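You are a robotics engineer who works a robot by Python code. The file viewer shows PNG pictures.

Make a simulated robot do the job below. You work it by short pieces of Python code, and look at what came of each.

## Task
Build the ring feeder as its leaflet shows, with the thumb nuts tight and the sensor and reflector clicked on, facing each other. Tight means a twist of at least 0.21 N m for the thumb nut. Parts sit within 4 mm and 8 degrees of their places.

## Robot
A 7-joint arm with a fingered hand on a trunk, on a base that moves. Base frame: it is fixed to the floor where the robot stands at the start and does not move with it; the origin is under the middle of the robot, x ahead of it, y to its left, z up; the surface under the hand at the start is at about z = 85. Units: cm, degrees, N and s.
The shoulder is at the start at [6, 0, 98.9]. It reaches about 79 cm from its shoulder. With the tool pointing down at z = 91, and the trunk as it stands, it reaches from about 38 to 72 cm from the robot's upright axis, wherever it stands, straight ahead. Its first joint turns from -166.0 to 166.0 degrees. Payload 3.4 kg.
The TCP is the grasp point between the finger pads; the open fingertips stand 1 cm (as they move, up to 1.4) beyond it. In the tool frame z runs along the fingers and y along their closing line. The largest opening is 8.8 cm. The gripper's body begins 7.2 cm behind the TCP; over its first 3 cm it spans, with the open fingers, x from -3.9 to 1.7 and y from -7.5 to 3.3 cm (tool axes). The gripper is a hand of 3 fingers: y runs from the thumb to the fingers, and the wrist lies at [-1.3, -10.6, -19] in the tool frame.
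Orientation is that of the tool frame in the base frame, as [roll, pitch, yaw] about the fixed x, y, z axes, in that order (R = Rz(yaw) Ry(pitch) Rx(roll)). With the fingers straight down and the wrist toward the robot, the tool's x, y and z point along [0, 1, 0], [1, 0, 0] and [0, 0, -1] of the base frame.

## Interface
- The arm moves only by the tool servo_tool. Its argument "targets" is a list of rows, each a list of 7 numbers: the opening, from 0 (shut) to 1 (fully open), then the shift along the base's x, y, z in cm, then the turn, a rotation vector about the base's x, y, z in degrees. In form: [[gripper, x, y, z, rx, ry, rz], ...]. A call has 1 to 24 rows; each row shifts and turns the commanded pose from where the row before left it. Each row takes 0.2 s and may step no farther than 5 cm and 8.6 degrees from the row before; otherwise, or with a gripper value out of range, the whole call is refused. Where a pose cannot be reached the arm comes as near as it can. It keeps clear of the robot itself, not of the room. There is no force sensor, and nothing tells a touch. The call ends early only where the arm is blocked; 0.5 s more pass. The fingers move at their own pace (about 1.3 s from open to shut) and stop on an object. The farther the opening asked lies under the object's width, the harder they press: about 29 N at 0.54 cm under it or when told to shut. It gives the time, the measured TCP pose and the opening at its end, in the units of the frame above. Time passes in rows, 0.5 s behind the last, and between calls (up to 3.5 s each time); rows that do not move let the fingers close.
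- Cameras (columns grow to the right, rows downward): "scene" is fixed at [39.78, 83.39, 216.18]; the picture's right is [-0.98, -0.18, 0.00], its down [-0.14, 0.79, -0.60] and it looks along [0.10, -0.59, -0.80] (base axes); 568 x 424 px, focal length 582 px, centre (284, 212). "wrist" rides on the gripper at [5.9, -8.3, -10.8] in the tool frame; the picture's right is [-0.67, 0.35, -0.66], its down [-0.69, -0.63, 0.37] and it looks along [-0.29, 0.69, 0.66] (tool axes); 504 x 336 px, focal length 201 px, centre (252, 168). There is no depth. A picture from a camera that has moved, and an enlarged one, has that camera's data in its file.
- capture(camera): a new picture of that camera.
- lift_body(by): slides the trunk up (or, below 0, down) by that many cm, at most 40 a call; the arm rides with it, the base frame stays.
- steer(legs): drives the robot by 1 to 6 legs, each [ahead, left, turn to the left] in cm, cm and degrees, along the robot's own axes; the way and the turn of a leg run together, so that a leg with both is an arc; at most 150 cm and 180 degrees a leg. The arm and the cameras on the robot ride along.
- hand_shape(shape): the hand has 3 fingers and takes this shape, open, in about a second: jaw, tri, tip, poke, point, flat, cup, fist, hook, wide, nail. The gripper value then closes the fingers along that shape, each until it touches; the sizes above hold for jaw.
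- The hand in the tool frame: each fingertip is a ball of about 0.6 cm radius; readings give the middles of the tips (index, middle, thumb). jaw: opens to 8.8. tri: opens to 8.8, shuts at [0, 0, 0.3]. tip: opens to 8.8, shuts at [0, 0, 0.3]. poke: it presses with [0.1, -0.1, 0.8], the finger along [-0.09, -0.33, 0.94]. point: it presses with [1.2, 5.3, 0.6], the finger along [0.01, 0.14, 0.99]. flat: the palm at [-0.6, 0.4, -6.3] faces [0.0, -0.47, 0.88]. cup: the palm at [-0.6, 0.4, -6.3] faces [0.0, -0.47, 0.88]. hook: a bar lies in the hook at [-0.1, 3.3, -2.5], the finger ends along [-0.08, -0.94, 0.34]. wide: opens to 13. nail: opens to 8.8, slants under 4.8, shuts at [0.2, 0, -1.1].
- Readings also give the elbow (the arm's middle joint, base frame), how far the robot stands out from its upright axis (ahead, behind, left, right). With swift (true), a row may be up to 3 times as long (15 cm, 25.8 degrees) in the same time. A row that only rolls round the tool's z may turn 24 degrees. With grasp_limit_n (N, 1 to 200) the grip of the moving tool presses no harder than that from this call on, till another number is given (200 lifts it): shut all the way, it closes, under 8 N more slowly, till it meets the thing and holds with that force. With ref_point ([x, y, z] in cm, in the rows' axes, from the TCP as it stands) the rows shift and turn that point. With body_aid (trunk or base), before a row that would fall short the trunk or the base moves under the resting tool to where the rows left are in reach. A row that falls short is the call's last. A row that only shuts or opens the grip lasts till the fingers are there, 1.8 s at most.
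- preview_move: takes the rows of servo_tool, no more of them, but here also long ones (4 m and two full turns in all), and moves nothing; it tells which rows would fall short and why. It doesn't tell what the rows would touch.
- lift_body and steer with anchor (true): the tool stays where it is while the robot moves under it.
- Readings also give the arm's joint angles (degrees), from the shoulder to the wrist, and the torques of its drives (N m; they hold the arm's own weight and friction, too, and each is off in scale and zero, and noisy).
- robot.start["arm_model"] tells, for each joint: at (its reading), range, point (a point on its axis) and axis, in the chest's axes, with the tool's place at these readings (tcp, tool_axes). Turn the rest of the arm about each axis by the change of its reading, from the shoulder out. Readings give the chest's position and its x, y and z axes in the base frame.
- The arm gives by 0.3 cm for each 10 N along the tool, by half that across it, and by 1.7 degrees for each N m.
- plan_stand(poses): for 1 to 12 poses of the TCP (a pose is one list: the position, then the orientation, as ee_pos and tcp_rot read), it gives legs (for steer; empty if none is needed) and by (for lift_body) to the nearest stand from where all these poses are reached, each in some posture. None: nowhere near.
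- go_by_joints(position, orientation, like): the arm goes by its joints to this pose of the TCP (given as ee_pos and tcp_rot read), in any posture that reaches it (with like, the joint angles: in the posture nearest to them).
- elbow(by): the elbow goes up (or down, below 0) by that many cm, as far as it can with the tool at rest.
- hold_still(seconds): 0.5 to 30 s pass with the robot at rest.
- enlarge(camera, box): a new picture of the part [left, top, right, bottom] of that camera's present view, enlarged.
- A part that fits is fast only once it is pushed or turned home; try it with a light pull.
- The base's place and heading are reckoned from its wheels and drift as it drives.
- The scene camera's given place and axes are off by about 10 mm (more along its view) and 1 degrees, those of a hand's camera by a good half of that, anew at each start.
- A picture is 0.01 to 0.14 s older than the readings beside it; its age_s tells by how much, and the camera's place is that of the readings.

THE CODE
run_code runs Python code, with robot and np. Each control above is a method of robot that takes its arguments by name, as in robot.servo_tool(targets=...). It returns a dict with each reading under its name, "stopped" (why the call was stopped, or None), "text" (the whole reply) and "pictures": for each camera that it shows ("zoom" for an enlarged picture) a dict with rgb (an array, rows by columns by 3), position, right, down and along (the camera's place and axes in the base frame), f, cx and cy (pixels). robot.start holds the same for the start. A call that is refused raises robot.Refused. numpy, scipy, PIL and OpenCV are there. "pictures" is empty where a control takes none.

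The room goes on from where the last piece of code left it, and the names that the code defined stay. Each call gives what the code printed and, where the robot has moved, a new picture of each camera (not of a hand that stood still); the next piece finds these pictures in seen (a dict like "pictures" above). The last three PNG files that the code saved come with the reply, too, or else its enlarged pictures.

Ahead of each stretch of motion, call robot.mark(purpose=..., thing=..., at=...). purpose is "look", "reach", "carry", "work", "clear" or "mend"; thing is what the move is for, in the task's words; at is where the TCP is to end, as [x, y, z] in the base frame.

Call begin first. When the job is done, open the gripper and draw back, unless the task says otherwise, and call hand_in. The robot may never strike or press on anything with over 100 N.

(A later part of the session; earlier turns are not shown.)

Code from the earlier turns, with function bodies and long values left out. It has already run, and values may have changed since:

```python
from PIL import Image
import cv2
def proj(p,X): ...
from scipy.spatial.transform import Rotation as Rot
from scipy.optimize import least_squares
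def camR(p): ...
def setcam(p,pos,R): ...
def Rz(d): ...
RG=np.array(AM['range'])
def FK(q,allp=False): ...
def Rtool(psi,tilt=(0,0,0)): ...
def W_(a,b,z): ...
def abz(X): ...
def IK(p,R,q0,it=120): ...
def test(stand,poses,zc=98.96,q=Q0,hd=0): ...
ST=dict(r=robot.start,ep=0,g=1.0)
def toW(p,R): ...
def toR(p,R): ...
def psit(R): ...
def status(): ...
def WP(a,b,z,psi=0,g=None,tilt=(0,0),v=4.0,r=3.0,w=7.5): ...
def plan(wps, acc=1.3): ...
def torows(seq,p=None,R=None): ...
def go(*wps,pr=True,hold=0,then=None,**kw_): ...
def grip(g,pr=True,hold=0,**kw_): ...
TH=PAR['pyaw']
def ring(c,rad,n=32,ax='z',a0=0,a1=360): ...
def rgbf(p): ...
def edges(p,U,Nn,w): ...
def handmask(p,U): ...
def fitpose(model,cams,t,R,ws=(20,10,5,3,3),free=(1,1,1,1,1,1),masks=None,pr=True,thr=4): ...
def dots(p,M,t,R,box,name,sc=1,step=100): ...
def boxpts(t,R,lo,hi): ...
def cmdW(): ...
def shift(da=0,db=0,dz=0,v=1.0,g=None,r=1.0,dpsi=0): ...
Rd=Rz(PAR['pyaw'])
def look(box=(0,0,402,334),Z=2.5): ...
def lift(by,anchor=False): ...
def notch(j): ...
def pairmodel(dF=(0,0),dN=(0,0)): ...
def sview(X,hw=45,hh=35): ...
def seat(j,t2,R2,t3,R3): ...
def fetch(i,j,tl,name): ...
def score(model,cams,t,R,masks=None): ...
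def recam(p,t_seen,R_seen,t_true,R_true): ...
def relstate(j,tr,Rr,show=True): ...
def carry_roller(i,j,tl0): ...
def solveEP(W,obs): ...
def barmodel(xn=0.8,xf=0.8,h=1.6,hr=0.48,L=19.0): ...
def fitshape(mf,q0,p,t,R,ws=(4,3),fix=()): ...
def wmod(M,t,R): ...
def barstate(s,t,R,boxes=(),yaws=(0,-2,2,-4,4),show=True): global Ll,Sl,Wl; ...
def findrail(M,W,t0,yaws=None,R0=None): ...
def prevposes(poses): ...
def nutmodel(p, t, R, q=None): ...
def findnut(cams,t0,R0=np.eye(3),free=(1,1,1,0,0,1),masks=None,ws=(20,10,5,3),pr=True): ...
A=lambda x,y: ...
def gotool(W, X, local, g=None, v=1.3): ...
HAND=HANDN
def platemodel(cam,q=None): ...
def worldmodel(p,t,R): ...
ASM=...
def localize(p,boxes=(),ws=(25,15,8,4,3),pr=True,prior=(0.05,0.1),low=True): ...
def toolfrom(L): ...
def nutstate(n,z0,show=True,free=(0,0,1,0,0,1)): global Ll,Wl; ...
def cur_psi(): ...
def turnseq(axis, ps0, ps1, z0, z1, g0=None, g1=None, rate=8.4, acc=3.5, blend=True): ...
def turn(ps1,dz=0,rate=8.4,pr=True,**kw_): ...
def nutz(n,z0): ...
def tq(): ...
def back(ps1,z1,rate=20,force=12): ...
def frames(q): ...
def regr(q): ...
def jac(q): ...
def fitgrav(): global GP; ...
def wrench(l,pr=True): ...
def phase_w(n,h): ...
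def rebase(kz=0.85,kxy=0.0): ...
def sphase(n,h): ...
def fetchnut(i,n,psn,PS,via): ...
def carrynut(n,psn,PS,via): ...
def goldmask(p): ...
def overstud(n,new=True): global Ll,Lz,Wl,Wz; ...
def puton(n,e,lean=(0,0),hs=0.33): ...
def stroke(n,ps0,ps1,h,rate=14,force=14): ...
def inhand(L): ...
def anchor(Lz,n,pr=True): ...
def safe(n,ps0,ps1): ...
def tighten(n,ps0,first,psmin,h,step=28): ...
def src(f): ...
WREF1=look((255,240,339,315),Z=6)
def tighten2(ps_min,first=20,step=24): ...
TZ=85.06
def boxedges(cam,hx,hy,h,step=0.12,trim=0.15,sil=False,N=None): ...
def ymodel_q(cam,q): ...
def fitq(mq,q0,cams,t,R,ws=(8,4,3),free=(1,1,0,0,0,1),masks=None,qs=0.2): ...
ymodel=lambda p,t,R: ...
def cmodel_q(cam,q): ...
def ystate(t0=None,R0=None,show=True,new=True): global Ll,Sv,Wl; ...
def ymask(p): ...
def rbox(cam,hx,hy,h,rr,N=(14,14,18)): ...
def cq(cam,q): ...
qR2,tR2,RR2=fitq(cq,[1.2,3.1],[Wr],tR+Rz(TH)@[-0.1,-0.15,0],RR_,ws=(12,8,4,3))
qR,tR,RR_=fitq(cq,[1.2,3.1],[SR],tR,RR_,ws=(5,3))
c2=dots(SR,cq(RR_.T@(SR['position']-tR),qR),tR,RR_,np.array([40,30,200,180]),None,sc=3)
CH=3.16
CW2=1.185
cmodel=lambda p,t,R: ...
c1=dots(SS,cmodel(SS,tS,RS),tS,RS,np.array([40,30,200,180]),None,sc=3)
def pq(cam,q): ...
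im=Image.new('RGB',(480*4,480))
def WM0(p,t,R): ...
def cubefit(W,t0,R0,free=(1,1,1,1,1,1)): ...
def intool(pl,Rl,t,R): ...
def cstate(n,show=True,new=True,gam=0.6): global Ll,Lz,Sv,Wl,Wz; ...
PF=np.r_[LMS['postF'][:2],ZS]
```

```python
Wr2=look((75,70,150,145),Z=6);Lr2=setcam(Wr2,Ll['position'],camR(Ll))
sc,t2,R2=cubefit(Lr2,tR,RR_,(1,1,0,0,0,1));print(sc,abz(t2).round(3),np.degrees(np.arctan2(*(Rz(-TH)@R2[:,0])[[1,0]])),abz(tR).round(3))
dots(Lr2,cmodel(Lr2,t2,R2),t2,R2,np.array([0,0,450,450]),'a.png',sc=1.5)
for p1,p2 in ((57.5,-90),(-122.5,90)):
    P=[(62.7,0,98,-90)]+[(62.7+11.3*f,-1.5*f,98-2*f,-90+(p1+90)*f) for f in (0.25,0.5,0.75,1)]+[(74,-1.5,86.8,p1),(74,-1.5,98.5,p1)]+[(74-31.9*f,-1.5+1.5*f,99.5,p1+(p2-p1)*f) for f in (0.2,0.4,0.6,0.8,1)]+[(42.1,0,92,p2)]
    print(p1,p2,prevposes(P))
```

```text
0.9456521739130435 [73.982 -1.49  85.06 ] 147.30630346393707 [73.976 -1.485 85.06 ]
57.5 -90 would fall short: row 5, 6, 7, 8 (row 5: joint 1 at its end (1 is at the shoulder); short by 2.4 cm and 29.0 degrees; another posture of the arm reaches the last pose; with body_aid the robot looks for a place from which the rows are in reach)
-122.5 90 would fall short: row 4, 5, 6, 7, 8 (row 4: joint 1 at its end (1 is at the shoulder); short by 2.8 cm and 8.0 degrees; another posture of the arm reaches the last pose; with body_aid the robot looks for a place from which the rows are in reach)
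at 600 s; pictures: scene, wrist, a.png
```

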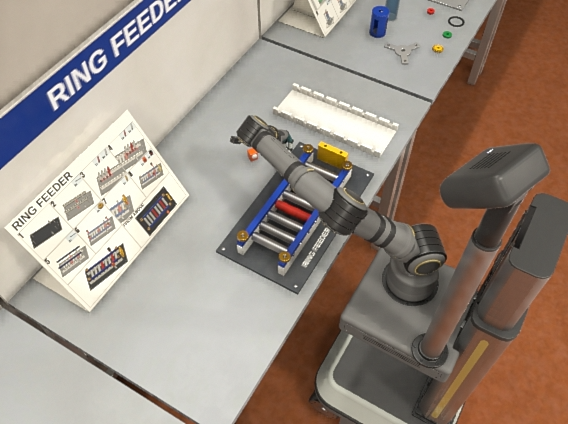

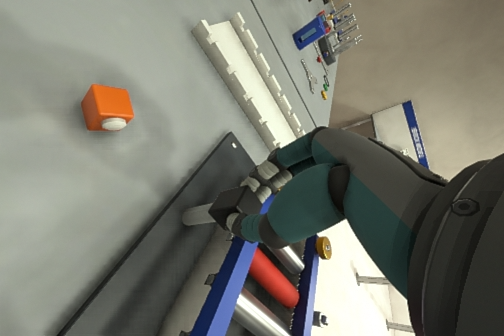

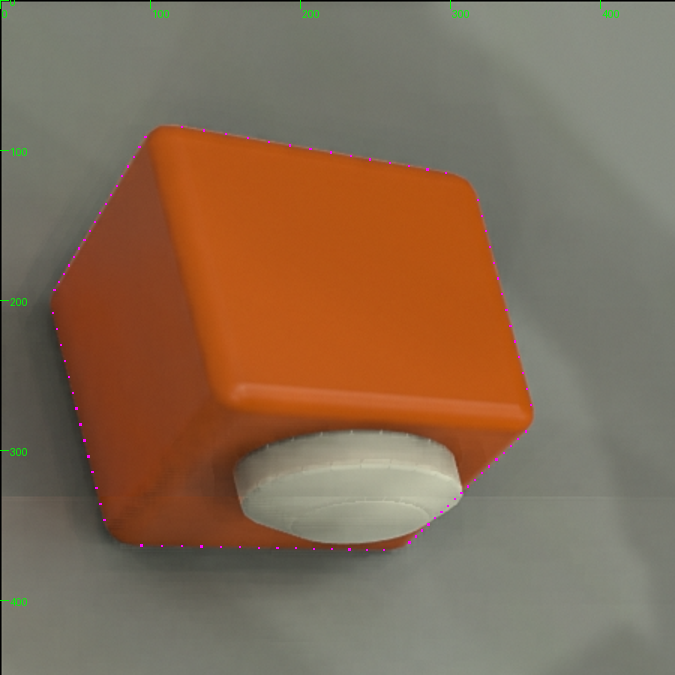

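```python
def pv(wps,full=False):
    seq=plan(wps);n=len(seq)
    if n>24: seq=[seq[int(round(i))] for i in np.linspace(0,n-1,25)[1:]]
    r=robot.preview_move(targets=torows(seq));return n,(r['text'] if full else r['text'].split('\n')[0][:170])
print(ST['r']['elbow'] if 'elbow' in ST['r'] else ST['r'].keys())
p0=abz(cmdW()[0]);ps0,tl0=psit(cmdW()[1]);print(p0,ps0,tl0)
for am,bm,pm in [(63,0,0),(63,0,40),(60,-4,20),(62,-8,20),(66,-6,-10),(58,0,30),(64,6,20)]:
    wps=[WP(p0[0],p0[1],97.5,ps0,tilt=tl0[:2],v=2.5,r=2),WP(am,bm,98.5,pm,r=5),WP(73.9,-1.5,94,57.5,r=3),WP(74,-1.5,86.8,57.5,v=1.8)]
    print(am,bm,pm,pv(wps))
print(robot.preview_move.__doc__)
print(pv([WP(p0[0],p0[1],97.5,ps0)],True))
```

```text
[39.69, 7.17, 111.44]
[62.70897758 -0.19689214 93.83715004] -89.93833091091794 [-7.25710894e-01  9.80701014e+00  2.24110227e-15]
63 0 0 (26, 'would fall short: row 18, 19, 20, 21, 22, 23, 24 (row 18: joint 1 at its end (1 is at the shoulder); short by 1.3 cm and 6.0 degrees; another posture of the arm reaches t')
63 0 40 (27, 'would fall short: row 18, 19, 20, 21, 22, 23, 24 (row 18: joint 1 at its end (1 is at the shoulder); short by 0.7 cm and 2.0 degrees; another posture of the arm reaches t')
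60 -4 20 (26, 'would fall short: row 18, 19, 20, 21, 22, 23, 24 (row 18: joint 1 at its end (1 is at the shoulder); short by 1.5 cm and 4.0 degrees; another posture of the arm reaches t')
62 -8 20 (26, 'would fall short: row 17, 18, 19, 20, 21, 22, 23, 24 (row 17: joint 1 at its end (1 is at the shoulder); short by 2.1 cm and 5.0 degrees; another posture of the arm reach')
66 -6 -10 (26, 'would fall short: row 16, 17, 18, 19, 20, 21, 22, 23, 24 (row 16: joint 1 at its end (1 is at the shoulder); short by 0.4 cm and 2.0 degrees; another posture of the arm r')
58 0 30 (27, 'would fall short: row 20, 21 (row 20: the arm is stretched; short by 0.8 cm and 1.0 degrees; another posture of the arm reaches the last pose; with body_aid the robot loo')
64 6 20 (26, 'would fall short: row 19, 20, 21, 22, 23, 24 (row 19: joint 1 at its end (1 is at the shoulder); short by 2.6 cm and 7.0 degrees; another posture of the arm reaches the l')
None
(4, 'every row is in reach\nfingertips at the last pose, as now bent (base frame): [[58.8, -23.5, 97.2], [57.6, -23.0, 97.2], [59.5, -20.4, 97.3]]')
at 600 s; pictures: scene, wrist
```

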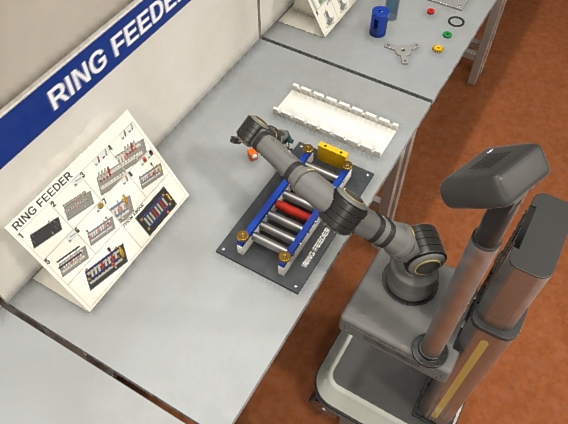

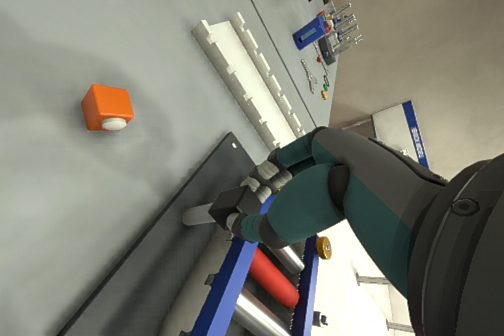

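```python
def pose6(a,b,z,ps,tilt=(0,0)):
    w=WP(a,b,z,ps,tilt=tilt);p,R=toR(w['p'],w['R']);return [*map(float,p),*map(float,Rot.from_matrix(R).as_euler('xyz',degrees=True))]
r=robot.plan_stand(poses=[pose6(74,-1.5,86.8,57.5),pose6(74,-1.5,93,57.5),pose6(68,-1,99,30),pose6(42.1,0,98,-90),pose6(42.1,0,92,-90)]);print(r['text'])
r=robot.plan_stand(poses=[pose6(74,-1.5,86.8,57.5),pose6(74,-1.5,97,57.5),pose6(42.1,0,98,-90),pose6(42.1,0,92,-90)]);print(r['text'])
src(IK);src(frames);print(robot.start['arm_model']);print(ST['r']['text'])
```

```text
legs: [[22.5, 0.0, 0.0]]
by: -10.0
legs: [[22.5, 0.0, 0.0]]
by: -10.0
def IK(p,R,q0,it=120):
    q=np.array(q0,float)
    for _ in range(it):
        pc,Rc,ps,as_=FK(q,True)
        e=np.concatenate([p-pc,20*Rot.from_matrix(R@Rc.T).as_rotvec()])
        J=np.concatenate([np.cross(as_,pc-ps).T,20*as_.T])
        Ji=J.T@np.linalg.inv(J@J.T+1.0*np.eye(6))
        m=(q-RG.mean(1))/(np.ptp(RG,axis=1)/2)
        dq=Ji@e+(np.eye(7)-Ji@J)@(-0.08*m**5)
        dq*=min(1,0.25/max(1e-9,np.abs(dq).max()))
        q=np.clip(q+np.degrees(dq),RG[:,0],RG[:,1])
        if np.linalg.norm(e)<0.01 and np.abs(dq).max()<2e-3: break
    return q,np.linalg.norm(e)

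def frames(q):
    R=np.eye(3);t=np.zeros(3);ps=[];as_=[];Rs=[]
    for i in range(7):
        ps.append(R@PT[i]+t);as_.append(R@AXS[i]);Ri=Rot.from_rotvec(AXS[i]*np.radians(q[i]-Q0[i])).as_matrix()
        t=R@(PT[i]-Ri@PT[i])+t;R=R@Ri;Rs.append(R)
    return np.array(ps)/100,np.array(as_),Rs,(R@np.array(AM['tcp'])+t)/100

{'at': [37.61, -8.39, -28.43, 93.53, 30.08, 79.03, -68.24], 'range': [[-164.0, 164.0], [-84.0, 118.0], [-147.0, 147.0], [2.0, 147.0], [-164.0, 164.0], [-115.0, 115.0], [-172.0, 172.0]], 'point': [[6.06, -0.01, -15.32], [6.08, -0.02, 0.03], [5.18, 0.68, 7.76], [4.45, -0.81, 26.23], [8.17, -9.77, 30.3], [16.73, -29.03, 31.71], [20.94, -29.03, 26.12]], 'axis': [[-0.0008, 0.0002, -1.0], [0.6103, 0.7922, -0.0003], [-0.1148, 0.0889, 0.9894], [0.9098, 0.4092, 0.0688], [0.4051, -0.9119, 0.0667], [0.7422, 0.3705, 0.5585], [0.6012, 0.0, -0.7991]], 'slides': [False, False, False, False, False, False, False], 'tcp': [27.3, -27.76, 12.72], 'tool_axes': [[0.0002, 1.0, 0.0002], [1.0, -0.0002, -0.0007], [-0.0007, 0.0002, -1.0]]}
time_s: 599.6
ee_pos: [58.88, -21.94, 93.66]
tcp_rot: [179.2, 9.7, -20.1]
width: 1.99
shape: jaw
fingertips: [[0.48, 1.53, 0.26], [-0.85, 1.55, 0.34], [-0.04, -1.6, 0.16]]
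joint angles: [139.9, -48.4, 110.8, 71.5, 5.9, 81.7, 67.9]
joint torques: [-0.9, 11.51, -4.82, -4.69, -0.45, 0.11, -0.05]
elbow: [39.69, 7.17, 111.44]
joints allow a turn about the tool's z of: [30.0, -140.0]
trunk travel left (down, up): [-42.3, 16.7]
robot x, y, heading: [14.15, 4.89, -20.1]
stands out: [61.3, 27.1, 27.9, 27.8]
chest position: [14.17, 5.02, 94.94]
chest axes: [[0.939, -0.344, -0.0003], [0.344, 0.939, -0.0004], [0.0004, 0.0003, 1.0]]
at 600 s; pictures: scene, wrist
```

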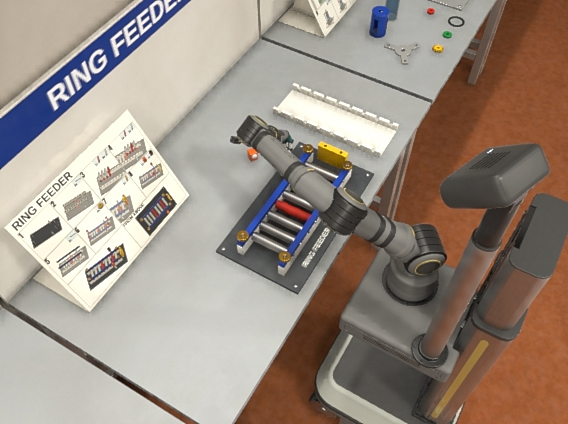

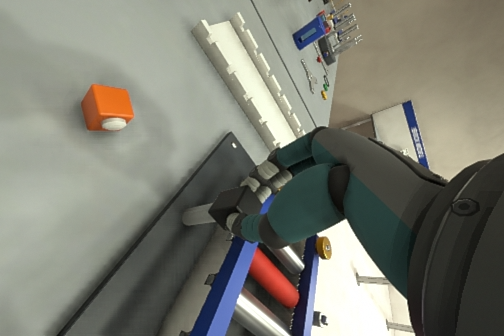

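```python
def ps_(*P):
    r=robot.plan_stand(poses=[pose6(*p) for p in P]);return r['text'].replace('\n',' ')
for p in [(74,-1.5,86.8,57.5),(74,-1.5,91,57.5),(74,-1.5,95,57.5),(74,-1.5,86.8,-122.5),(74,-1.5,95,-122.5),(74,-1.5,86.8,-32.5),(42.1,0,92.5,-90),(42.1,0,98,-90),(42.1,0,92.5,90),(42.1,0,98,90),(42.1,0,92.5,180),(74,-1.5,86.8,57.5,(-8,-8)),(74,-1.5,93,57.5,(-8,-8))]:
    print(p,ps_(p))
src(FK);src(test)
```

```text
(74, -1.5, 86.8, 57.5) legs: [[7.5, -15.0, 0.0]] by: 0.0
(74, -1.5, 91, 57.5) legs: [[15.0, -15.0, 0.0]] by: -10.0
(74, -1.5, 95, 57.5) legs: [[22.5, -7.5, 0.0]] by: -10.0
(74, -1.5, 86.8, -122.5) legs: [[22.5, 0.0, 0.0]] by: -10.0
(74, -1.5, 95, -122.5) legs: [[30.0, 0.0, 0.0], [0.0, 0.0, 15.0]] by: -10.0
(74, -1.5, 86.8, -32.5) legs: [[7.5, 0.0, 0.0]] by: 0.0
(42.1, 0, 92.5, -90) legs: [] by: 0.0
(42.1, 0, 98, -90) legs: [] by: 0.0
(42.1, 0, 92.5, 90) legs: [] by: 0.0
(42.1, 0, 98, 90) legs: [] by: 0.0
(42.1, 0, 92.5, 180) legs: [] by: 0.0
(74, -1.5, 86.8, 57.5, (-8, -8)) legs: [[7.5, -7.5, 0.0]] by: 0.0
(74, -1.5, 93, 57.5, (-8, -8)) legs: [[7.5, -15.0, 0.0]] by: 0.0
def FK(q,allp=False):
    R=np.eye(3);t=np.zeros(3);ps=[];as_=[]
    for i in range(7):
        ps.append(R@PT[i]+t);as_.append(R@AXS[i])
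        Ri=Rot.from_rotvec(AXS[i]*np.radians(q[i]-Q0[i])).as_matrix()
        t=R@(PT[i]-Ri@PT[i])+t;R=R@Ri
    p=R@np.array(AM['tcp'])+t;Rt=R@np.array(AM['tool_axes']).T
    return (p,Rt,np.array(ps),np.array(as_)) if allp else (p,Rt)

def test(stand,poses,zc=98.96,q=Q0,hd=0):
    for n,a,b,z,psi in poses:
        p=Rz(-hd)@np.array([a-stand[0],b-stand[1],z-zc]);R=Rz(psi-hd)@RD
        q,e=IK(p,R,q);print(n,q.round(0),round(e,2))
at 600 s; pictures: scene, wrist
```

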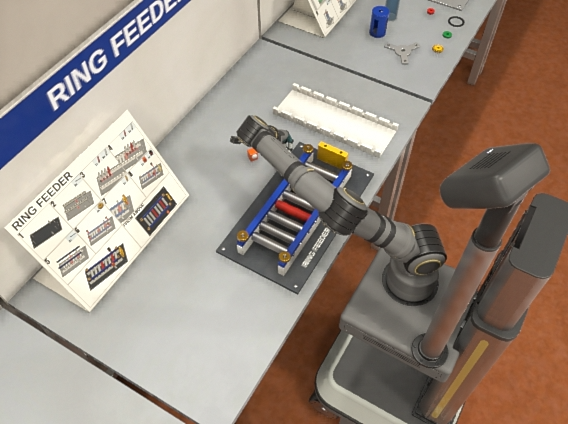

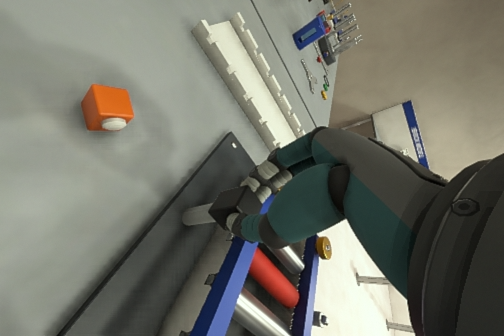

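```python
qn=np.array(ST['r']['joint angles']);cs=abz(toW(np.array(ST['r']['chest position']),np.eye(3))[0]);print(cs)
def path(zc,dz,pm=57.5):
    P=[('a',62.7,-0.2,93.8+dz,-90)]+[('b',62.7+11.3*f*f,-1.5*f,93.8+dz+(93-93.8-dz)*f**3,-90+147.5*f) for f in np.linspace(0.1,1,10)]+[('pick',74,-1.5,86.8,57.5),('up',73,-1.5,93,50)]
    P+=[('c',72-29.9*f,-1.5+1.5*f,99,45-135*f) for f in np.linspace(0.15,1,8)]+[('put',42.1,0,92.5,-90)]
    return P
for zc in (94.9,102,106):
    print('zc',zc);test(cs[:2],path(zc,7),zc=zc,q=qn,hd=0.7)
```

```text
[11.39709135  9.9022525  94.94      ]
zc 94.9
a [134. -46.  96.  71.  13.  82.  64.] 0.0
b [127. -40.  94.  80.  12.  71.  52.] 0.0
b [123. -35.  93.  86.  13.  61.  39.] 0.0
b [122. -30.  93.  90.  18.  54.  21.] 0.0
b [124. -29.  92.  91.  30.  51.  -1.] 0.0
b [131. -32.  93.  90.  48.  54. -27.] 0.0
b [140. -38.  95.  86.  64.  63. -48.] 0.0
b [151. -44.  98.  79.  76.  75. -64.] 0.01
b [162. -51. 102.  67.  86.  85. -75.] 0.01
b [164. -61.  99.  53.  99.  97. -82.] 8.6
b [164. -67.  99.  39. 107. 104. -89.] 18.23
pick [164. -72. 101.  46. 107. 100. -95.] 15.16
up [164. -65.  99.  47. 103. 100. -87.] 13.02
c [157. -48.  96.  74.  83.  86. -74.] 0.01
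c [138. -38.  89.  91.  70.  71. -63.] 0.0
c [112. -22.  79. 103.  44.  50. -39.] 0.0
c [ 94. -28.  61. 112.  36.  48. -19.] 0.0
c [ 87. -38.  54. 118.  29.  50.   0.] 0.0
c [ 80. -42.  50. 122.  17.  54.  23.] 0.0
c [ 75. -44.  48. 124.   6.  61.  44.] 0.0
c [ 73. -46.  46. 125.   0.  70.  60.] 0.0
put [ 72. -46.  53. 135.   2.  60.  66.] 0.0
zc 102
a [131. -49.  99.  83.  15.  71.  67.] 0.0
b [125. -44.  97.  91.  14.  60.  55.] 0.0
b [122. -39.  96.  97.  17.  50.  39.] 0.0
b [122. -35.  95. 100.  25.  43.  19.] 0.0
b [125. -35.  95. 102.  41.  41.  -9.] 0.0
b [131. -38.  96. 100.  60.  46. -36.] 0.0
b [140. -43.  98.  96.  74.  57. -57.] 0.0
b [149. -49. 101.  88.  84.  69. -72.] 0.0
b [159. -56. 104.  77.  90.  80. -83.] 0.01
b [164. -66. 102.  62. 100.  91. -90.] 5.02
b [164. -73. 101.  46. 107.  99. -96.] 14.85
pick [ 164.  -79.  104.   50.  109.   95. -101.] 13.56
up [164. -71. 102.  55. 104.  95. -94.] 9.83
c [153. -53.  98.  84.  89.  81. -82.] 0.01
c [138. -44.  92. 101.  81.  66. -73.] 0.0
c [120. -34.  84. 113.  66.  48. -55.] 0.0
c [ 99. -29.  71. 122.  46.  36. -27.] 0.0
c [ 90. -38.  63. 128.  37.  38.  -3.] 0.0
c [ 82. -42.  58. 132.  21.  42.  25.] 0.0
c [ 75. -44.  55. 134.   8.  50.  49.] 0.0
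c [ 72. -46.  54. 136.   2.  59.  67.] 0.0
put [ 76. -43.  66. 143.   4.  48.  74.] 0.0
zc 106
a [130. -52. 101.  88.  17.  66.  69.] 0.0
b [125. -47.  99.  95.  17.  55.  55.] 0.0
b [123. -43.  98. 101.  21.  44.  38.] 0.0
b [123. -40.  97. 105.  32.  38.  15.] 0.0
b [126. -40.  97. 106.  51.  37. -15.] 0.0
b [132. -42.  98. 104.  69.  44. -43.] 0.0
b [140. -47. 100. 100.  81.  55. -63.] 0.0
b [149. -53. 103.  92.  89.  66. -77.] 0.0
b [159. -59. 106.  81.  94.  77. -87.] 0.01
b [164. -69. 105.  66. 102.  88. -94.] 4.09
b [164. -77. 103.  49. 108.  96. -99.] 13.85
pick [ 164.  -82.  105.   50.  110.   92. -104.] 13.46
up [164. -74. 104.  58. 106.  92. -97.] 8.98
c [153. -56. 100.  88.  93.  78. -87.] 0.0
c [139. -49.  95. 105.  87.  64. -78.] 0.0
c [124. -40.  89. 117.  78.  48. -63.] 0.0
c [106. -32.  79. 126.  59.  32. -37.] 0.0
c [ 94. -38.  70. 133.  44.  31.  -7.] 0.0
c [ 85. -42.  65. 137.  25.  35.  24.] 0.0
c [ 78. -43.  62. 139.  10.  42.  52.] 0.0
c [ 75. -45.  61. 140.   4.  53.  70.] 0.0
put [ 83. -42.  77. 145.   6.  40.  78.] 0.0
at 600 s; pictures: none, as the robot has not moved
```

```python
def sols(a,b,z,ps,zc,tilt=(0,0),n=40):
    p=Rz(-0.7)@np.array([a-cs[0],b-cs[1],z-zc]);R=Rz(-0.7)@Rz(-TH)@Rtool(ps,Rz(TH)@[tilt[0],tilt[1],0]);out=[];rs=np.random.RandomState(1)
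    for k in range(n):
        q,e=IK(p,R,RG[:,0]+rs.rand(7)*np.ptp(RG,axis=1),it=200)
        if e<0.05 and not any(np.abs(q-o).max()<25 for o in out): out.append(q)
    return out
for zc in (94.9,102):
    for z in (86.8,93,98):
        print(zc,z,[(q.round().astype(int).tolist(),(FK(q,True)[2][3]+[0,0,zc]).round().tolist()) for q in sols(74,-1.5,z,57.5,zc,n=20)])
```

```text
94.9 86.8 [([-142, -80, -84, 28, 123, -85, 116], [28.0, -13.0, 100.0]), ([14, 66, -35, 29, 69, 88, -87], [30.0, -8.0, 103.0]), ([33, 67, 42, 29, -2, 80, -75], [28.0, -12.0, 103.0]), ([13, 67, -40, 28, -107, -89, 92], [30.0, -8.0, 103.0]), ([-142, -75, -102, 28, -38, 82, -67], [28.0, -13.0, 101.0])]
94.9 93 []
94.9 98 []
102 86.8 [([-136, -84, -95, 39, 132, -75, 114], [27.0, -16.0, 105.0]), ([11, 68, -34, 39, 69, 80, -96], [30.0, -7.0, 109.0]), ([10, 69, -38, 39, -107, -81, 84], [31.0, -6.0, 109.0]), ([-137, -79, -107, 39, -36, 72, -69], [27.0, -15.0, 106.0]), ([39, 72, 51, 39, -12, 69, -76], [27.0, -14.0, 108.0])]
102 93 [([-140, -81, -86, 31, 125, -84, 116], [28.0, -14.0, 107.0]), ([13, 66, -35, 31, 68, 87, -89], [30.0, -8.0, 110.0]), ([12, 67, -40, 31, -107, -88, 91], [30.0, -7.0, 110.0]), ([-141, -75, -104, 31, -37, 81, -67], [28.0, -14.0, 108.0]), ([37, 71, 59, 31, -19, 79, -71], [28.0, -13.0, 109.0])]
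102 98 []
at 600 s; pictures: none, as the robot has not moved
```

```python
robot.mark(purpose='clear',thing='sensor',at=(cmdW()[0]+[0,0,5.5]).tolist())
grip(0.46);rebase(0.8,0.8);lift(5.5);status()
ASM.append(boxpts(PF,Rd,(-1.8,-1.2,0),(1.2,1.2,3.2)))
p0=abz(cmdW()[0]);ps0,tl0=psit(cmdW()[1]);print(p0,ps0,tl0)
for am,bm,pm in [(66,-1,-10),(63,0,0),(60,0,0),(58,0,0),(58,0,30),(56,-2,0),(60,-5,-30),(57,-6,-30)]:
    wps=[WP(am,bm,99,pm,r=5),WP(73.7,-1.5,92.5,57.5,r=2),WP(74,-1.5,86.8,57.5,v=1.8)]
    print(am,bm,pm,pv(wps))
```

```text
t=601.0 abz=[ 6.280e+01 -4.000e-02  9.382e+01] psi=-90.02 tilt=[-0.79  9.6 ] w=3.95 q=[140, -48, 111, 71, 6, 82, 68] zc=94.97 stop=None err=[ 0.09  0.16 -0.02] [-0.07 -0.21 -0.08]
t=602.2 abz=[ 6.272e+01 -5.000e-02  9.936e+01] psi=-90.02 tilt=[-0.79  9.6 ] w=3.99 q=[140, -48, 111, 71, 6, 82, 68] zc=100.37 stop=None err=[-0.06  0.02  0.04] [-0.07 -0.21 -0.08]
t=602.2 abz=[ 6.272e+01 -5.000e-02  9.936e+01] psi=-90.02 tilt=[-0.79  9.6 ] w=3.99 q=[140, -48, 111, 71, 6, 82, 68] zc=100.37 stop=None err=[-0.06  0.02  0.04] [-0.07 -0.21 -0.08]
[ 6.27830662e+01 -6.99379752e-02  9.93234300e+01] -89.93833091091794 [-7.25710894e-01  9.80701014e+00  2.24110227e-15]
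66 -1 -10 (25, 'would fall short: row 18, 19, 20, 21 (row 18: joint 1 at its end (1 is at the shoulder); short by 0.4 cm and 2.0 degrees; another posture of the arm reaches the last pose')
63 0 0 (25, 'would fall short: row 19, 20, 21 (row 19: joint 1 at its end (1 is at the shoulder); short by 1.3 cm and 6.0 degrees; another posture of the arm reaches the last pose; wi')
60 0 0 (25, 'would fall short: row 19, 20, 21 (row 19: joint 1 at its end (1 is at the shoulder); short by 1.2 cm and 5.0 degrees; another posture of the arm reaches the last pose; wi')
58 0 0 (25, 'every row is in reach')
58 0 30 (26, 'would fall short: row 19, 20, 21, 22, 23, 24 (row 19: joint 1 at its end (1 is at the shoulder); short by 0.9 cm and 1.0 degrees; another posture of the arm reaches the l')
56 -2 0 (25, 'every row is in reach')
60 -5 -30 (25, 'would fall short: row 18, 19, 20, 21 (row 18: joint 1 at its end (1 is at the shoulder); short by 0.4 cm and 2.0 degrees; another posture of the arm reaches the last pose')
57 -6 -30 (25, 'every row is in reach')
at 602 s; pictures: scene, wrist
```

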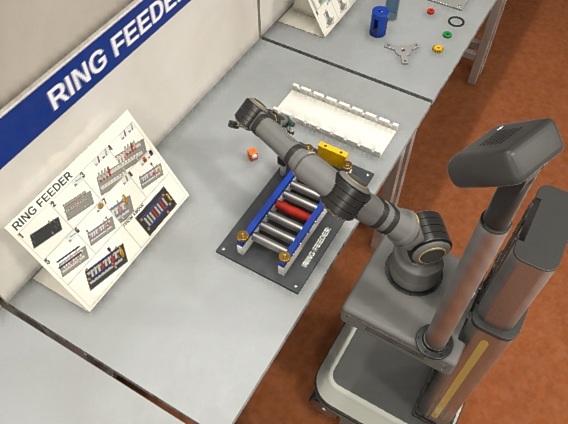

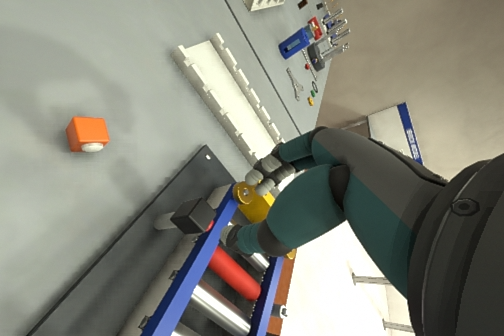

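```python
rr_=abz(tR);PSR=57.4;o=Rz(-TH)@Rtool(PSR)@np.array([-0.15,-0.1,0]);gR=np.array([rr_[0]-0.15,rr_[1]-0.03,TZ+1.7])-o
OBS=[((61.0,-1.25,90.8),(63.9,1.15,94.05)),((57.1,-8.75,91.2),(60.1,-5.75,92.85)),((57.8,-9,86),(59.4,29,91.3)),((45.4,-9,86),(47,29,91.3)),((47.9,-11.8,86),(56.9,-9.9,92.0)),((44.7,-8.75,91.2),(47.7,-5.75,92.85))]
HP=[((0.5,3,0.3),0.6),((-0.9,3,0.3),0.6),((0,-3,0.3),0.6),((0,-4.5,-3),1.2),((0,4.5,-3),1.4),((5.9,-8.3,-10.8),2.3),((1.7,-7.5,-7.2),0.3),((-3.9,-7.5,-7.2),0.3)]
def clearance(wps,extra=()):
    best=(99,)
    for i,(p,R,g) in enumerate(plan(wps)):
        pw,Rw=toW(p,R)
        for j,(x,r) in enumerate(HP+list(extra)):
            X=abz(pw+Rw@np.array(x))
            for k,(lo,hi) in enumerate(OBS):
                d=np.linalg.norm(X-np.clip(X,lo,hi))-r
                if d<best[0]: best=(round(d,2),i,j,k)
    return best
C_={}
for am,bm,pm in [(59,-1,-20),(58,0,0),(58,-3,-15),(57,-3,-15),(57,-6,-30),(56,-2,0),(58,-6,-15),(56,-5,-15)]:
    wps=[WP(am,bm,99.5,pm,0.5,r=5,w=8.2),WP(68,-2,98,38,r=4,w=8.2),WP(gR[0]-0.5,gR[1],92.3,PSR,r=2,w=8.2),WP(*gR,PSR,v=1.8)]
    C_[(am,bm,pm)]=wps;print(am,bm,pm,pv(wps),clearance(wps))
Image.new('RGB',(8,8)).save('z.png')
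```

```text
59 -1 -20 (24, 'every row is in reach') (np.float64(2.97), 23, 5, 0)
58 0 0 (24, 'every row is in reach') (np.float64(2.97), 23, 5, 0)
58 -3 -15 (24, 'every row is in reach') (np.float64(2.97), 23, 5, 0)
57 -3 -15 (24, 'every row is in reach') (np.float64(2.97), 23, 5, 0)
57 -6 -30 (24, 'every row is in reach') (np.float64(2.97), 23, 5, 0)
56 -2 0 (24, 'every row is in reach') (np.float64(2.97), 23, 5, 0)
58 -6 -15 (24, 'would fall short: row 19, 20, 21 (row 19: joint 1 at its end (1 is at the shoulder); short by 2.1 cm and 6.0 degrees; another posture of the arm reaches the last pose; wi') (np.float64(2.97), 23, 5, 0)
56 -5 -15 (24, 'every row is in reach') (np.float64(2.97), 23, 5, 0)
at 602 s; pictures: scene, wrist, z.png
```

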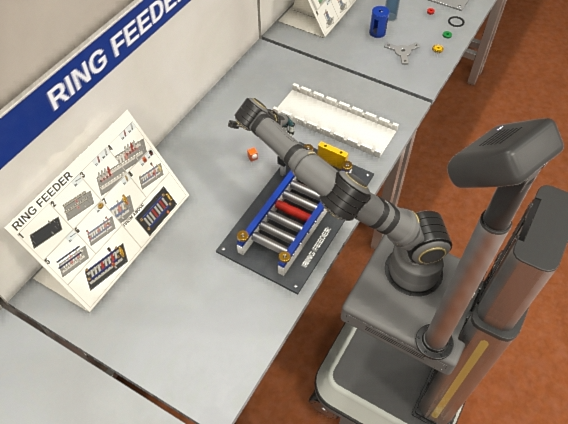

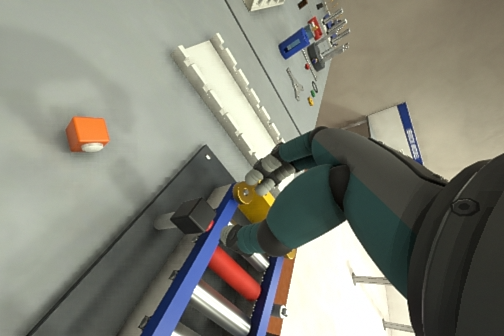

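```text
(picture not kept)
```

```python
wps=[WP(58,-0.5,99.5,-5,0.52,r=5,w=8.2),WP(68,-2,98,38,r=4,w=8.2),WP(gR[0]-0.3,gR[1],92.3,PSR,r=1.5,w=8.2),WP(gR[0],gR[1],90.0,PSR,v=1.8)]
n_,txt=pv(wps);print(n_,txt,clearance(wps));assert 'every' in txt
robot.mark(purpose='reach',thing='reflector',at=W_(*gR).tolist())
go(*wps);wrench(ST['r']);print(ST['r']['elbow'])
Wz=look((160,140,290,270),Z=6);sc,t,R=cubefit(Wz,tR,RR_,(1,1,1,0,0,1));pl,Rl=toolfrom(Wz);print(sc,abz(t).round(2));intool(pl,Rl,t,R)
dots(Wz,cmodel(Wz,t,R),t,R,np.array([0,0,780,780]),'a.png',sc=1.2)
```

```text
22 every row is in reach (np.float64(3.76), 16, 2, 0)
t=607.1 abz=[73.68 -1.36 89.88] psi=57.31 tilt=[-0.22  0.02] w=4.5 q=[42, 76, 77, 37, -38, 77, -66] zc=100.53 stop=None err=[-0.07 -0.01 -0.12] [-0.22  0.02 -0.09]
t=607.1 force(a,b,z)=[-0.1 -0.4  0.4] twist cw=0.059 (+-0.051)
[34.87, -17.76, 105.89]
0.6986301369863014 [73.91 -1.52 84.93]
bottom centre in tool [-0.25 -0.05  4.97] face dir in tool -0.03 up in tool [-0.1 -0.2]
at 607 s; pictures: scene, wrist, a.png
```

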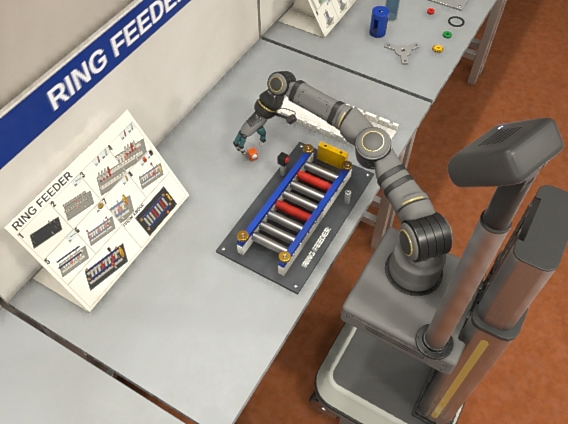

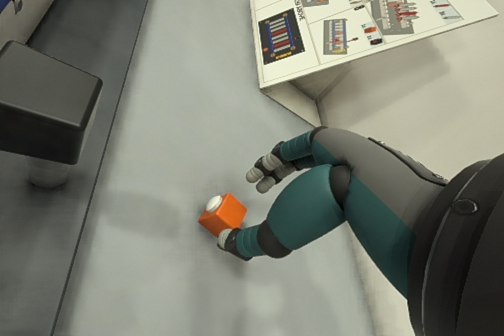

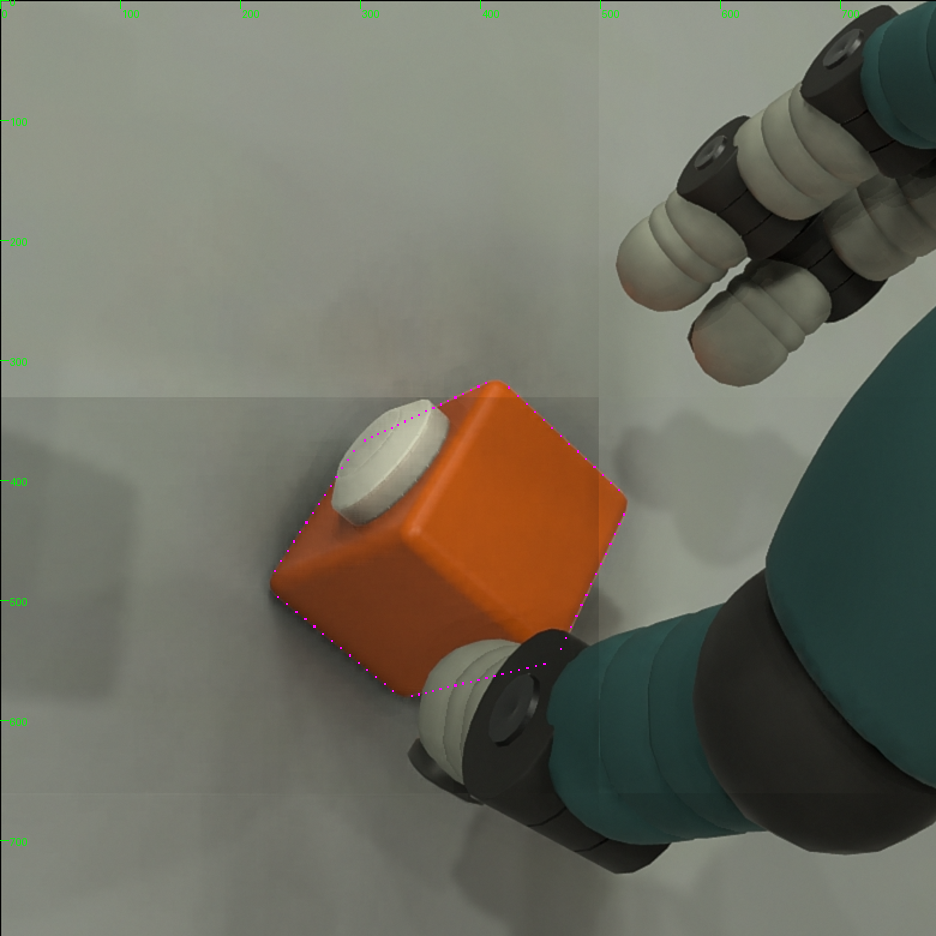

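```python
wps=[shift(0.04,-0.03,-3.12,v=1.5)];print(pv(wps),clearance(wps))
go(*wps,then=0.0,hold=1,grasp_limit_n=12);print(ST['r']['fingertips']);wrench(ST['r'])
HAND_old=HAND.copy()
def omask(M,U): return ~((M[:,0]>0.9)&(M[:,1]*0==0)&(((np.abs(M[:,5])>0.9)&(M[:,2]<2.3)&(M[:,2]>0.0)&(MY*M[:,1]>0.9))|((np.abs(M[:,4])>0.9)&(M[:,2]<0.5)&(MY*M[:,1]>-0.3))))
Wz=look((195,150,300,255),Z=6);sc,t,R=cubefit(Wz,t,R);pl,Rl=toolfrom(Wz);print(sc,abz(t).round(2));intool(pl,Rl,t,R)
dots(Wz,cmodel(Wz,t,R),t,R,np.array([0,0,630,630]),'a.png',sc=1.5)
```

```text
(4, 'every row is in reach') (np.float64(3.08), 3, 5, 0)
t=610.1 abz=[73.65 -1.4  86.78] psi=57.31 tilt=[-0.28 -0.06] w=1.89 q=[43, 78, 76, 40, -38, 74, -67] zc=100.53 stop=None err=[-0.14 -0.02 -0.1 ] [-0.28 -0.06 -0.09]
[[0.58, 1.44, 0.3], [-0.87, 1.37, 0.35], [-0.04, -1.79, 0.24]]
t=610.1 force(a,b,z)=[-0.2 -0.2  0.5] twist cw=0.000 (+-0.051)
code60:9: RuntimeWarning: Mean of empty slice.
  wr='nom' in p;off,st=edges(p,U[ok],Nn[ok],4 if wr else 2.5);out.append(((np.abs(off)<(2.0 if wr else 1.0))&(st>4)).mean())
numpy/_core/_methods.py:144: RuntimeWarning: invalid value encountered in scalar divide
  ret = ret.dtype.type(ret / rcount)
0.9565217391304348 [72.33 -2.18 87.23]
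bottom centre in tool [ 0.66 -1.39 -0.39] face dir in tool -1.13 up in tool [ 0.3 -4.3]
at 610 s; pictures: scene, wrist, a.png
```

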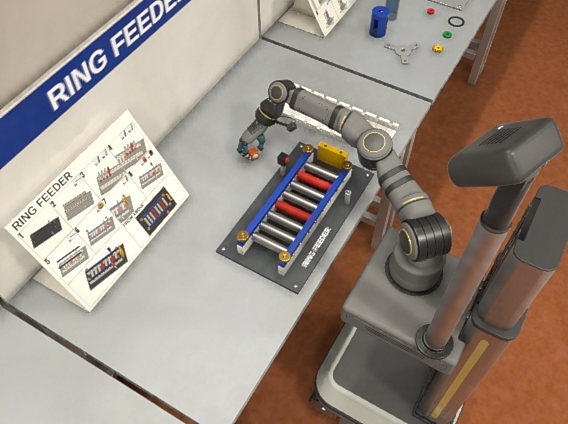

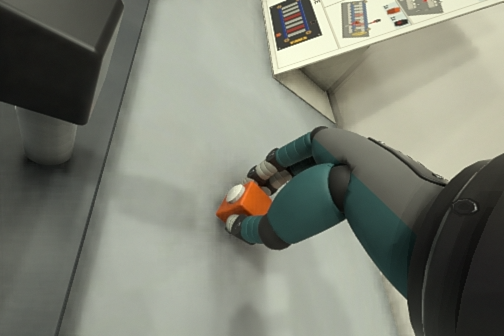

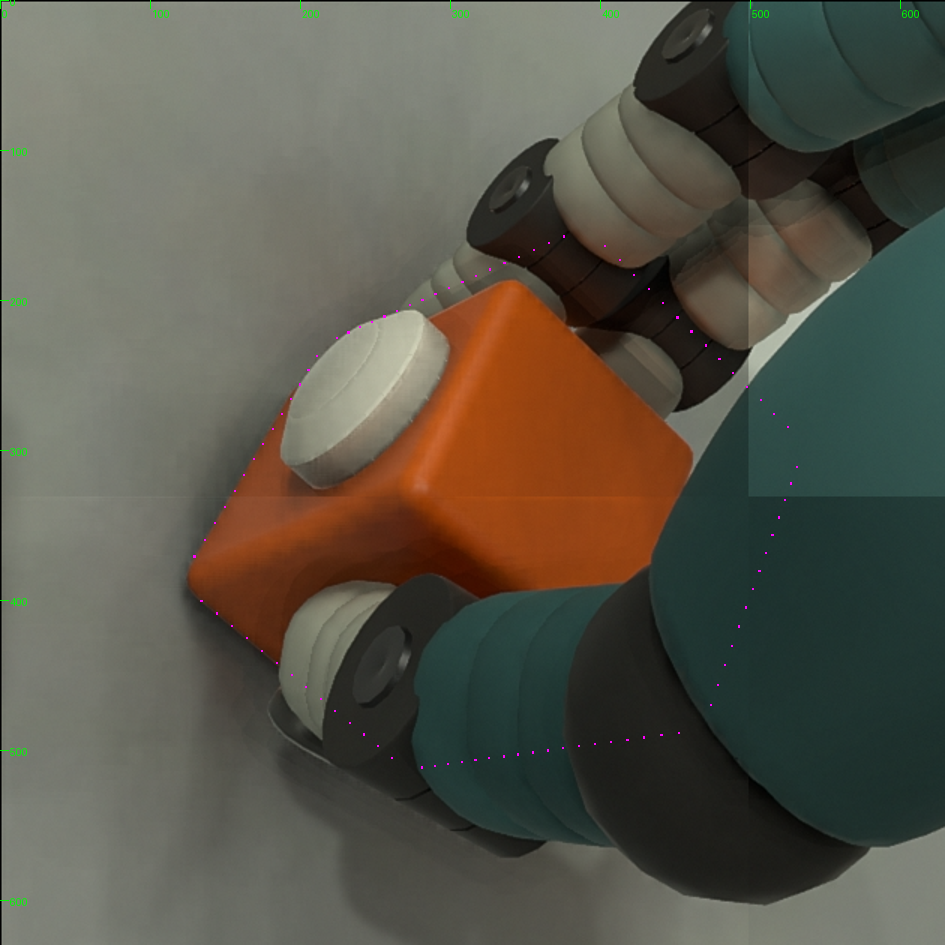

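```python
def orange(p):
    d={k:v for k,v in p.items() if k!='_g'};G=p['rgb'].astype(float);o=(G[...,0]-G[...,2]*1.15-G[...,1]*0.45)/(G.sum(-1)+30)
    o=np.clip(o/0.30,0,1);d['rgb']=np.repeat((o*200).astype(np.uint8)[...,None],3,-1);return d
def rmodel(p,t,R):
    M=cmodel(p,t,R);D=np.vstack([ring((x,0,1.75),1.0,24,ax='x')[:,:3] for x in (1.185,1.6)]);hull=cv2.convexHull(proj(p,D@R.T+t).astype(np.float32))
    U=proj(p,M[:,:3]@R.T+t);return M[np.array([cv2.pointPolygonTest(hull,(float(x),float(y)),True)<-1 for x,y in U])]
def reffit(W,t0,R0,free=(1,1,1,1,1,1),n=8):
    O=orange(W);best=None;rs=np.random.RandomState(0)
    for k in range(n):
        tk=t0+(rs.randn(3)*0.12 if k else 0)*np.array(free[:3]);Rk=R0@Rz(rs.randn()*2 if k else 0)
        try: t,R=fitpose(rmodel,[O],tk,Rk,ws=(20,10,5,3),free=free,pr=False);t,R=fitpose(rmodel,[W],t,R,ws=(3,),free=free,pr=False);sc=score(rmodel,[O],t,R)[0]
        except Exception as e: continue
        if np.isfinite(sc) and np.linalg.norm(t-t0)<1.6 and (best is None or sc>best[0]+0.005): best=(sc,t,R)
        if best and best[0]>0.95: break
    return best
t0=pl+Rl@[-0.17,-0.15,1.8]
sc,t,R=reffit(Wz,t0,RR_);print(sc,abz(t).round(2));intool(pl,Rl,t,R)
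c1=dots(Wz,rmodel(Wz,t,R),t,R,np.array([100,150,500,520]),None,sc=2);c2=dots(orange(Wz),rmodel(Wz,t,R),t,R,np.array([100,150,500,520]),None,sc=2)
im=Image.new('RGB',(1600,740));im.paste(c1,(0,0));im.paste(c2,(800,0));im.save('a.png')
```

```text
Traceback (most recent call last):
  File "code167", line 17, in <module>
    sc,t,R=reffit(Wz,t0,RR_);print(sc,abz(t).round(2));intool(pl,Rl,t,R)
    ^^^^^^
TypeError: cannot unpack non-iterable NoneType object
at 610 s; pictures: none, as the robot has not moved
```

```python
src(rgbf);print(Wz.keys())
O=orange(Wz)
c1=dots(Wz,rmodel(Wz,t0,RR_),t0,RR_,np.array([100,150,500,520]),None,sc=2);c2=dots(O,rmodel(Wz,t0,RR_),t0,RR_,np.array([100,150,500,520]),None,sc=2)
im=Image.new('RGB',(1600,740));im.paste(c1,(0,0));im.paste(c2,(800,0));im.save('a.png')
t,R=fitpose(rmodel,[O],t0,RR_,ws=(20,10,5,3))
```

```text
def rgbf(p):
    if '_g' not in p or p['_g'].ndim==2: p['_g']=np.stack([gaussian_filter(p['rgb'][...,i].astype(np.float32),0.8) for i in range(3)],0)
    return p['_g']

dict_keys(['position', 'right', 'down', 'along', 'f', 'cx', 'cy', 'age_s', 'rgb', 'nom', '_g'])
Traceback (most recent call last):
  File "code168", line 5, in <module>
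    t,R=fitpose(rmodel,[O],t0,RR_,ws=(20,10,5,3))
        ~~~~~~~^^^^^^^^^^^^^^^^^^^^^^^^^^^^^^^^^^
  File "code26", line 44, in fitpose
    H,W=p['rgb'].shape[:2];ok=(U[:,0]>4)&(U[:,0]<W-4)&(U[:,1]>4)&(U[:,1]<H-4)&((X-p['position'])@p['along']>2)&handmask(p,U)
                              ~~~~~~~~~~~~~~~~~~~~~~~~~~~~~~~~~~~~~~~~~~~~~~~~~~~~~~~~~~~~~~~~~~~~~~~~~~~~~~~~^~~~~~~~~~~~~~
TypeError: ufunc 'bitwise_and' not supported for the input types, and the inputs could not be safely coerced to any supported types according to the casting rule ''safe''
at 610 s; pictures: a.png
```

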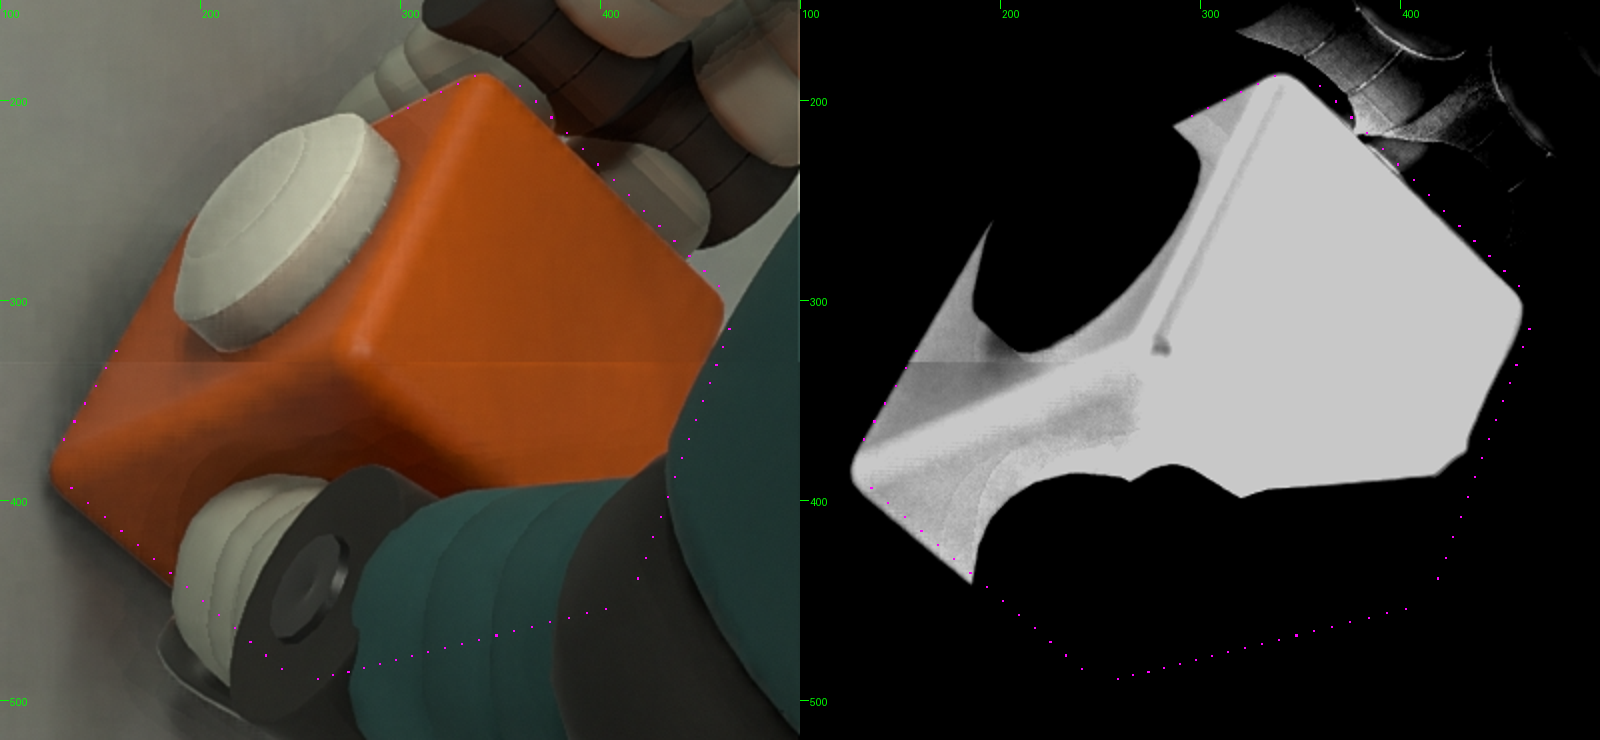

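```python
def discq(cam,q):
    zc,rd,x1=q;v=cam-np.array([1.3,0,zc]);az=np.degrees(np.arctan2(v[2],v[1]))
    return np.vstack([ring((CW2,0,zc),rd,16,ax='x',a0=az-70,a1=az+79),ring((x1,0,zc),rd,16,ax='x',a0=az+110,a1=az+259)])
tA,RA=fitpose(cmodel,[WREF1],tR2,RR2,ws=(4,3),free=(1,1,1,0,0,1))
qD,_,_=fitq(discq,[1.75,0.9,1.45],[orange(WREF1)],tA,RA,ws=(10,5,3),free=(0,0,0,0,0,0))
c1=dots(WREF1,discq(RA.T@(WREF1['position']-tA),qD),tA,RA,np.array([70,70,470,440]),None,sc=2)
def rmodel(p,t,R):
    cam=R.T@(p['position']-t);M=rbox(cam,CW2,CW2,CH,0.15,N=(24,24,30));D=np.vstack([ring((x,0,qD[0]),r_,24,ax='x')[:,:3] for x,r_ in ((CW2,qD[1]+0.03),(qD[2],qD[1]+0.03),(qD[2]+0.2,0.6))]);hull=cv2.convexHull(proj(p,D@R.T+t).astype(np.float32))
    U=proj(p,M[:,:3]@R.T+t);M=M[np.array([cv2.pointPolygonTest(hull,(float(x),float(y)),True)<-2 for x,y in U],bool)]
    return np.vstack([M,discq(cam,qD)[:16]]) if cam[0]>CW2 else M
def fitprior(model,cams,t0,R0,ws=(15,8,4,3),sp=0.4,sr=3.0,masks=None,tp=None,Rp_=None):
    t=np.array(t0,float);R=np.array(R0);tp=t0 if tp is None else tp;Rp_=R0 if Rp_ is None else Rp_
    for w in ws:
        data=[]
        for ci,p in enumerate(cams):
            M=model(p,t,R);X=M[:,:3]@R.T+t;U=proj(p,X);Tn=proj(p,X+0.01*M[:,3:]@R.T)-U;Tn/=np.linalg.norm(Tn,axis=1)[:,None]+1e-12;Nn=np.stack([Tn[:,1],-Tn[:,0]],1)
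            H,W=p['rgb'].shape[:2];ok=(U[:,0]>4)&(U[:,0]<W-4)&(U[:,1]>4)&(U[:,1]<H-4)&handmask(p,U)
            if masks and masks[ci]: ok&=masks[ci](M,U)
            wr='nom' in p;off,st=edges(p,U[ok],Nn[ok],w if wr else max(2.5,w/3));g=st>8
            data.append((p,M[ok][g,:3],(U[ok]+off[:,None]*Nn[ok])[g],Nn[ok][g],max(1.0,w/5) if wr else max(0.4,w/16)))
        def un(x): return t+R@x[:3],R@Rot.from_rotvec(np.radians(x[3:])).as_matrix()
        def res(x):
            t2,R2=un(x);e=np.concatenate([((proj(p,P@R2.T+t2)-Q)*Nn).sum(1)/sg for p,P,Q,Nn,sg in data])
            return np.r_[np.sign(e)*np.sqrt(np.log1p(e**2)),(t2-tp)/sp,np.degrees(Rot.from_matrix(Rp_.T@R2).as_rotvec())/sr]
        t,R=un(least_squares(res,np.zeros(6)).x)
    return t,R
def reffit(W,t0,R0,n=6):
    O=orange(W);best=None;rs=np.random.RandomState(0);Rl=toolfrom(W)[1]
    for k in range(n):
        tk=t0+Rl@[0,0,(0,0.3,0.6,0.9,-0.3,1.2)[k]]
        t,R=fitprior(rmodel,[O],tk,R0);sc=score(rmodel,[O],t,R)[0]
        if np.isfinite(sc) and (best is None or sc>best[0]+0.005): best=(sc,t,R)
        if best and best[0]>0.95: break
    return best
sc,t,R=reffit(Wz,t0,RR_);print(sc,abz(t).round(2));intool(pl,Rl,t,R)
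c2=dots(Wz,rmodel(Wz,t,R),t,R,np.array([100,150,500,520]),None,sc=2)
im=Image.new('RGB',(1600,740));im.paste(c1,(0,0));im.paste(c2,(800,0));im.save('a.png')
```

```text
fit [73.811 -1.631 84.993] rot(a,b,z) [  0.     0.   147.68]  [92/92 med 0.29]
q [2.07  0.797 1.518] abz [73.811 -1.631 84.993] rot [  0.     0.   147.68] med 0.2
1.0 [73.68 -1.65 85.01]
bottom centre in tool [-0.19 -0.2   1.84] face dir in tool -0.37 up in tool [0.9 0.7]
at 610 s; pictures: a.png
```

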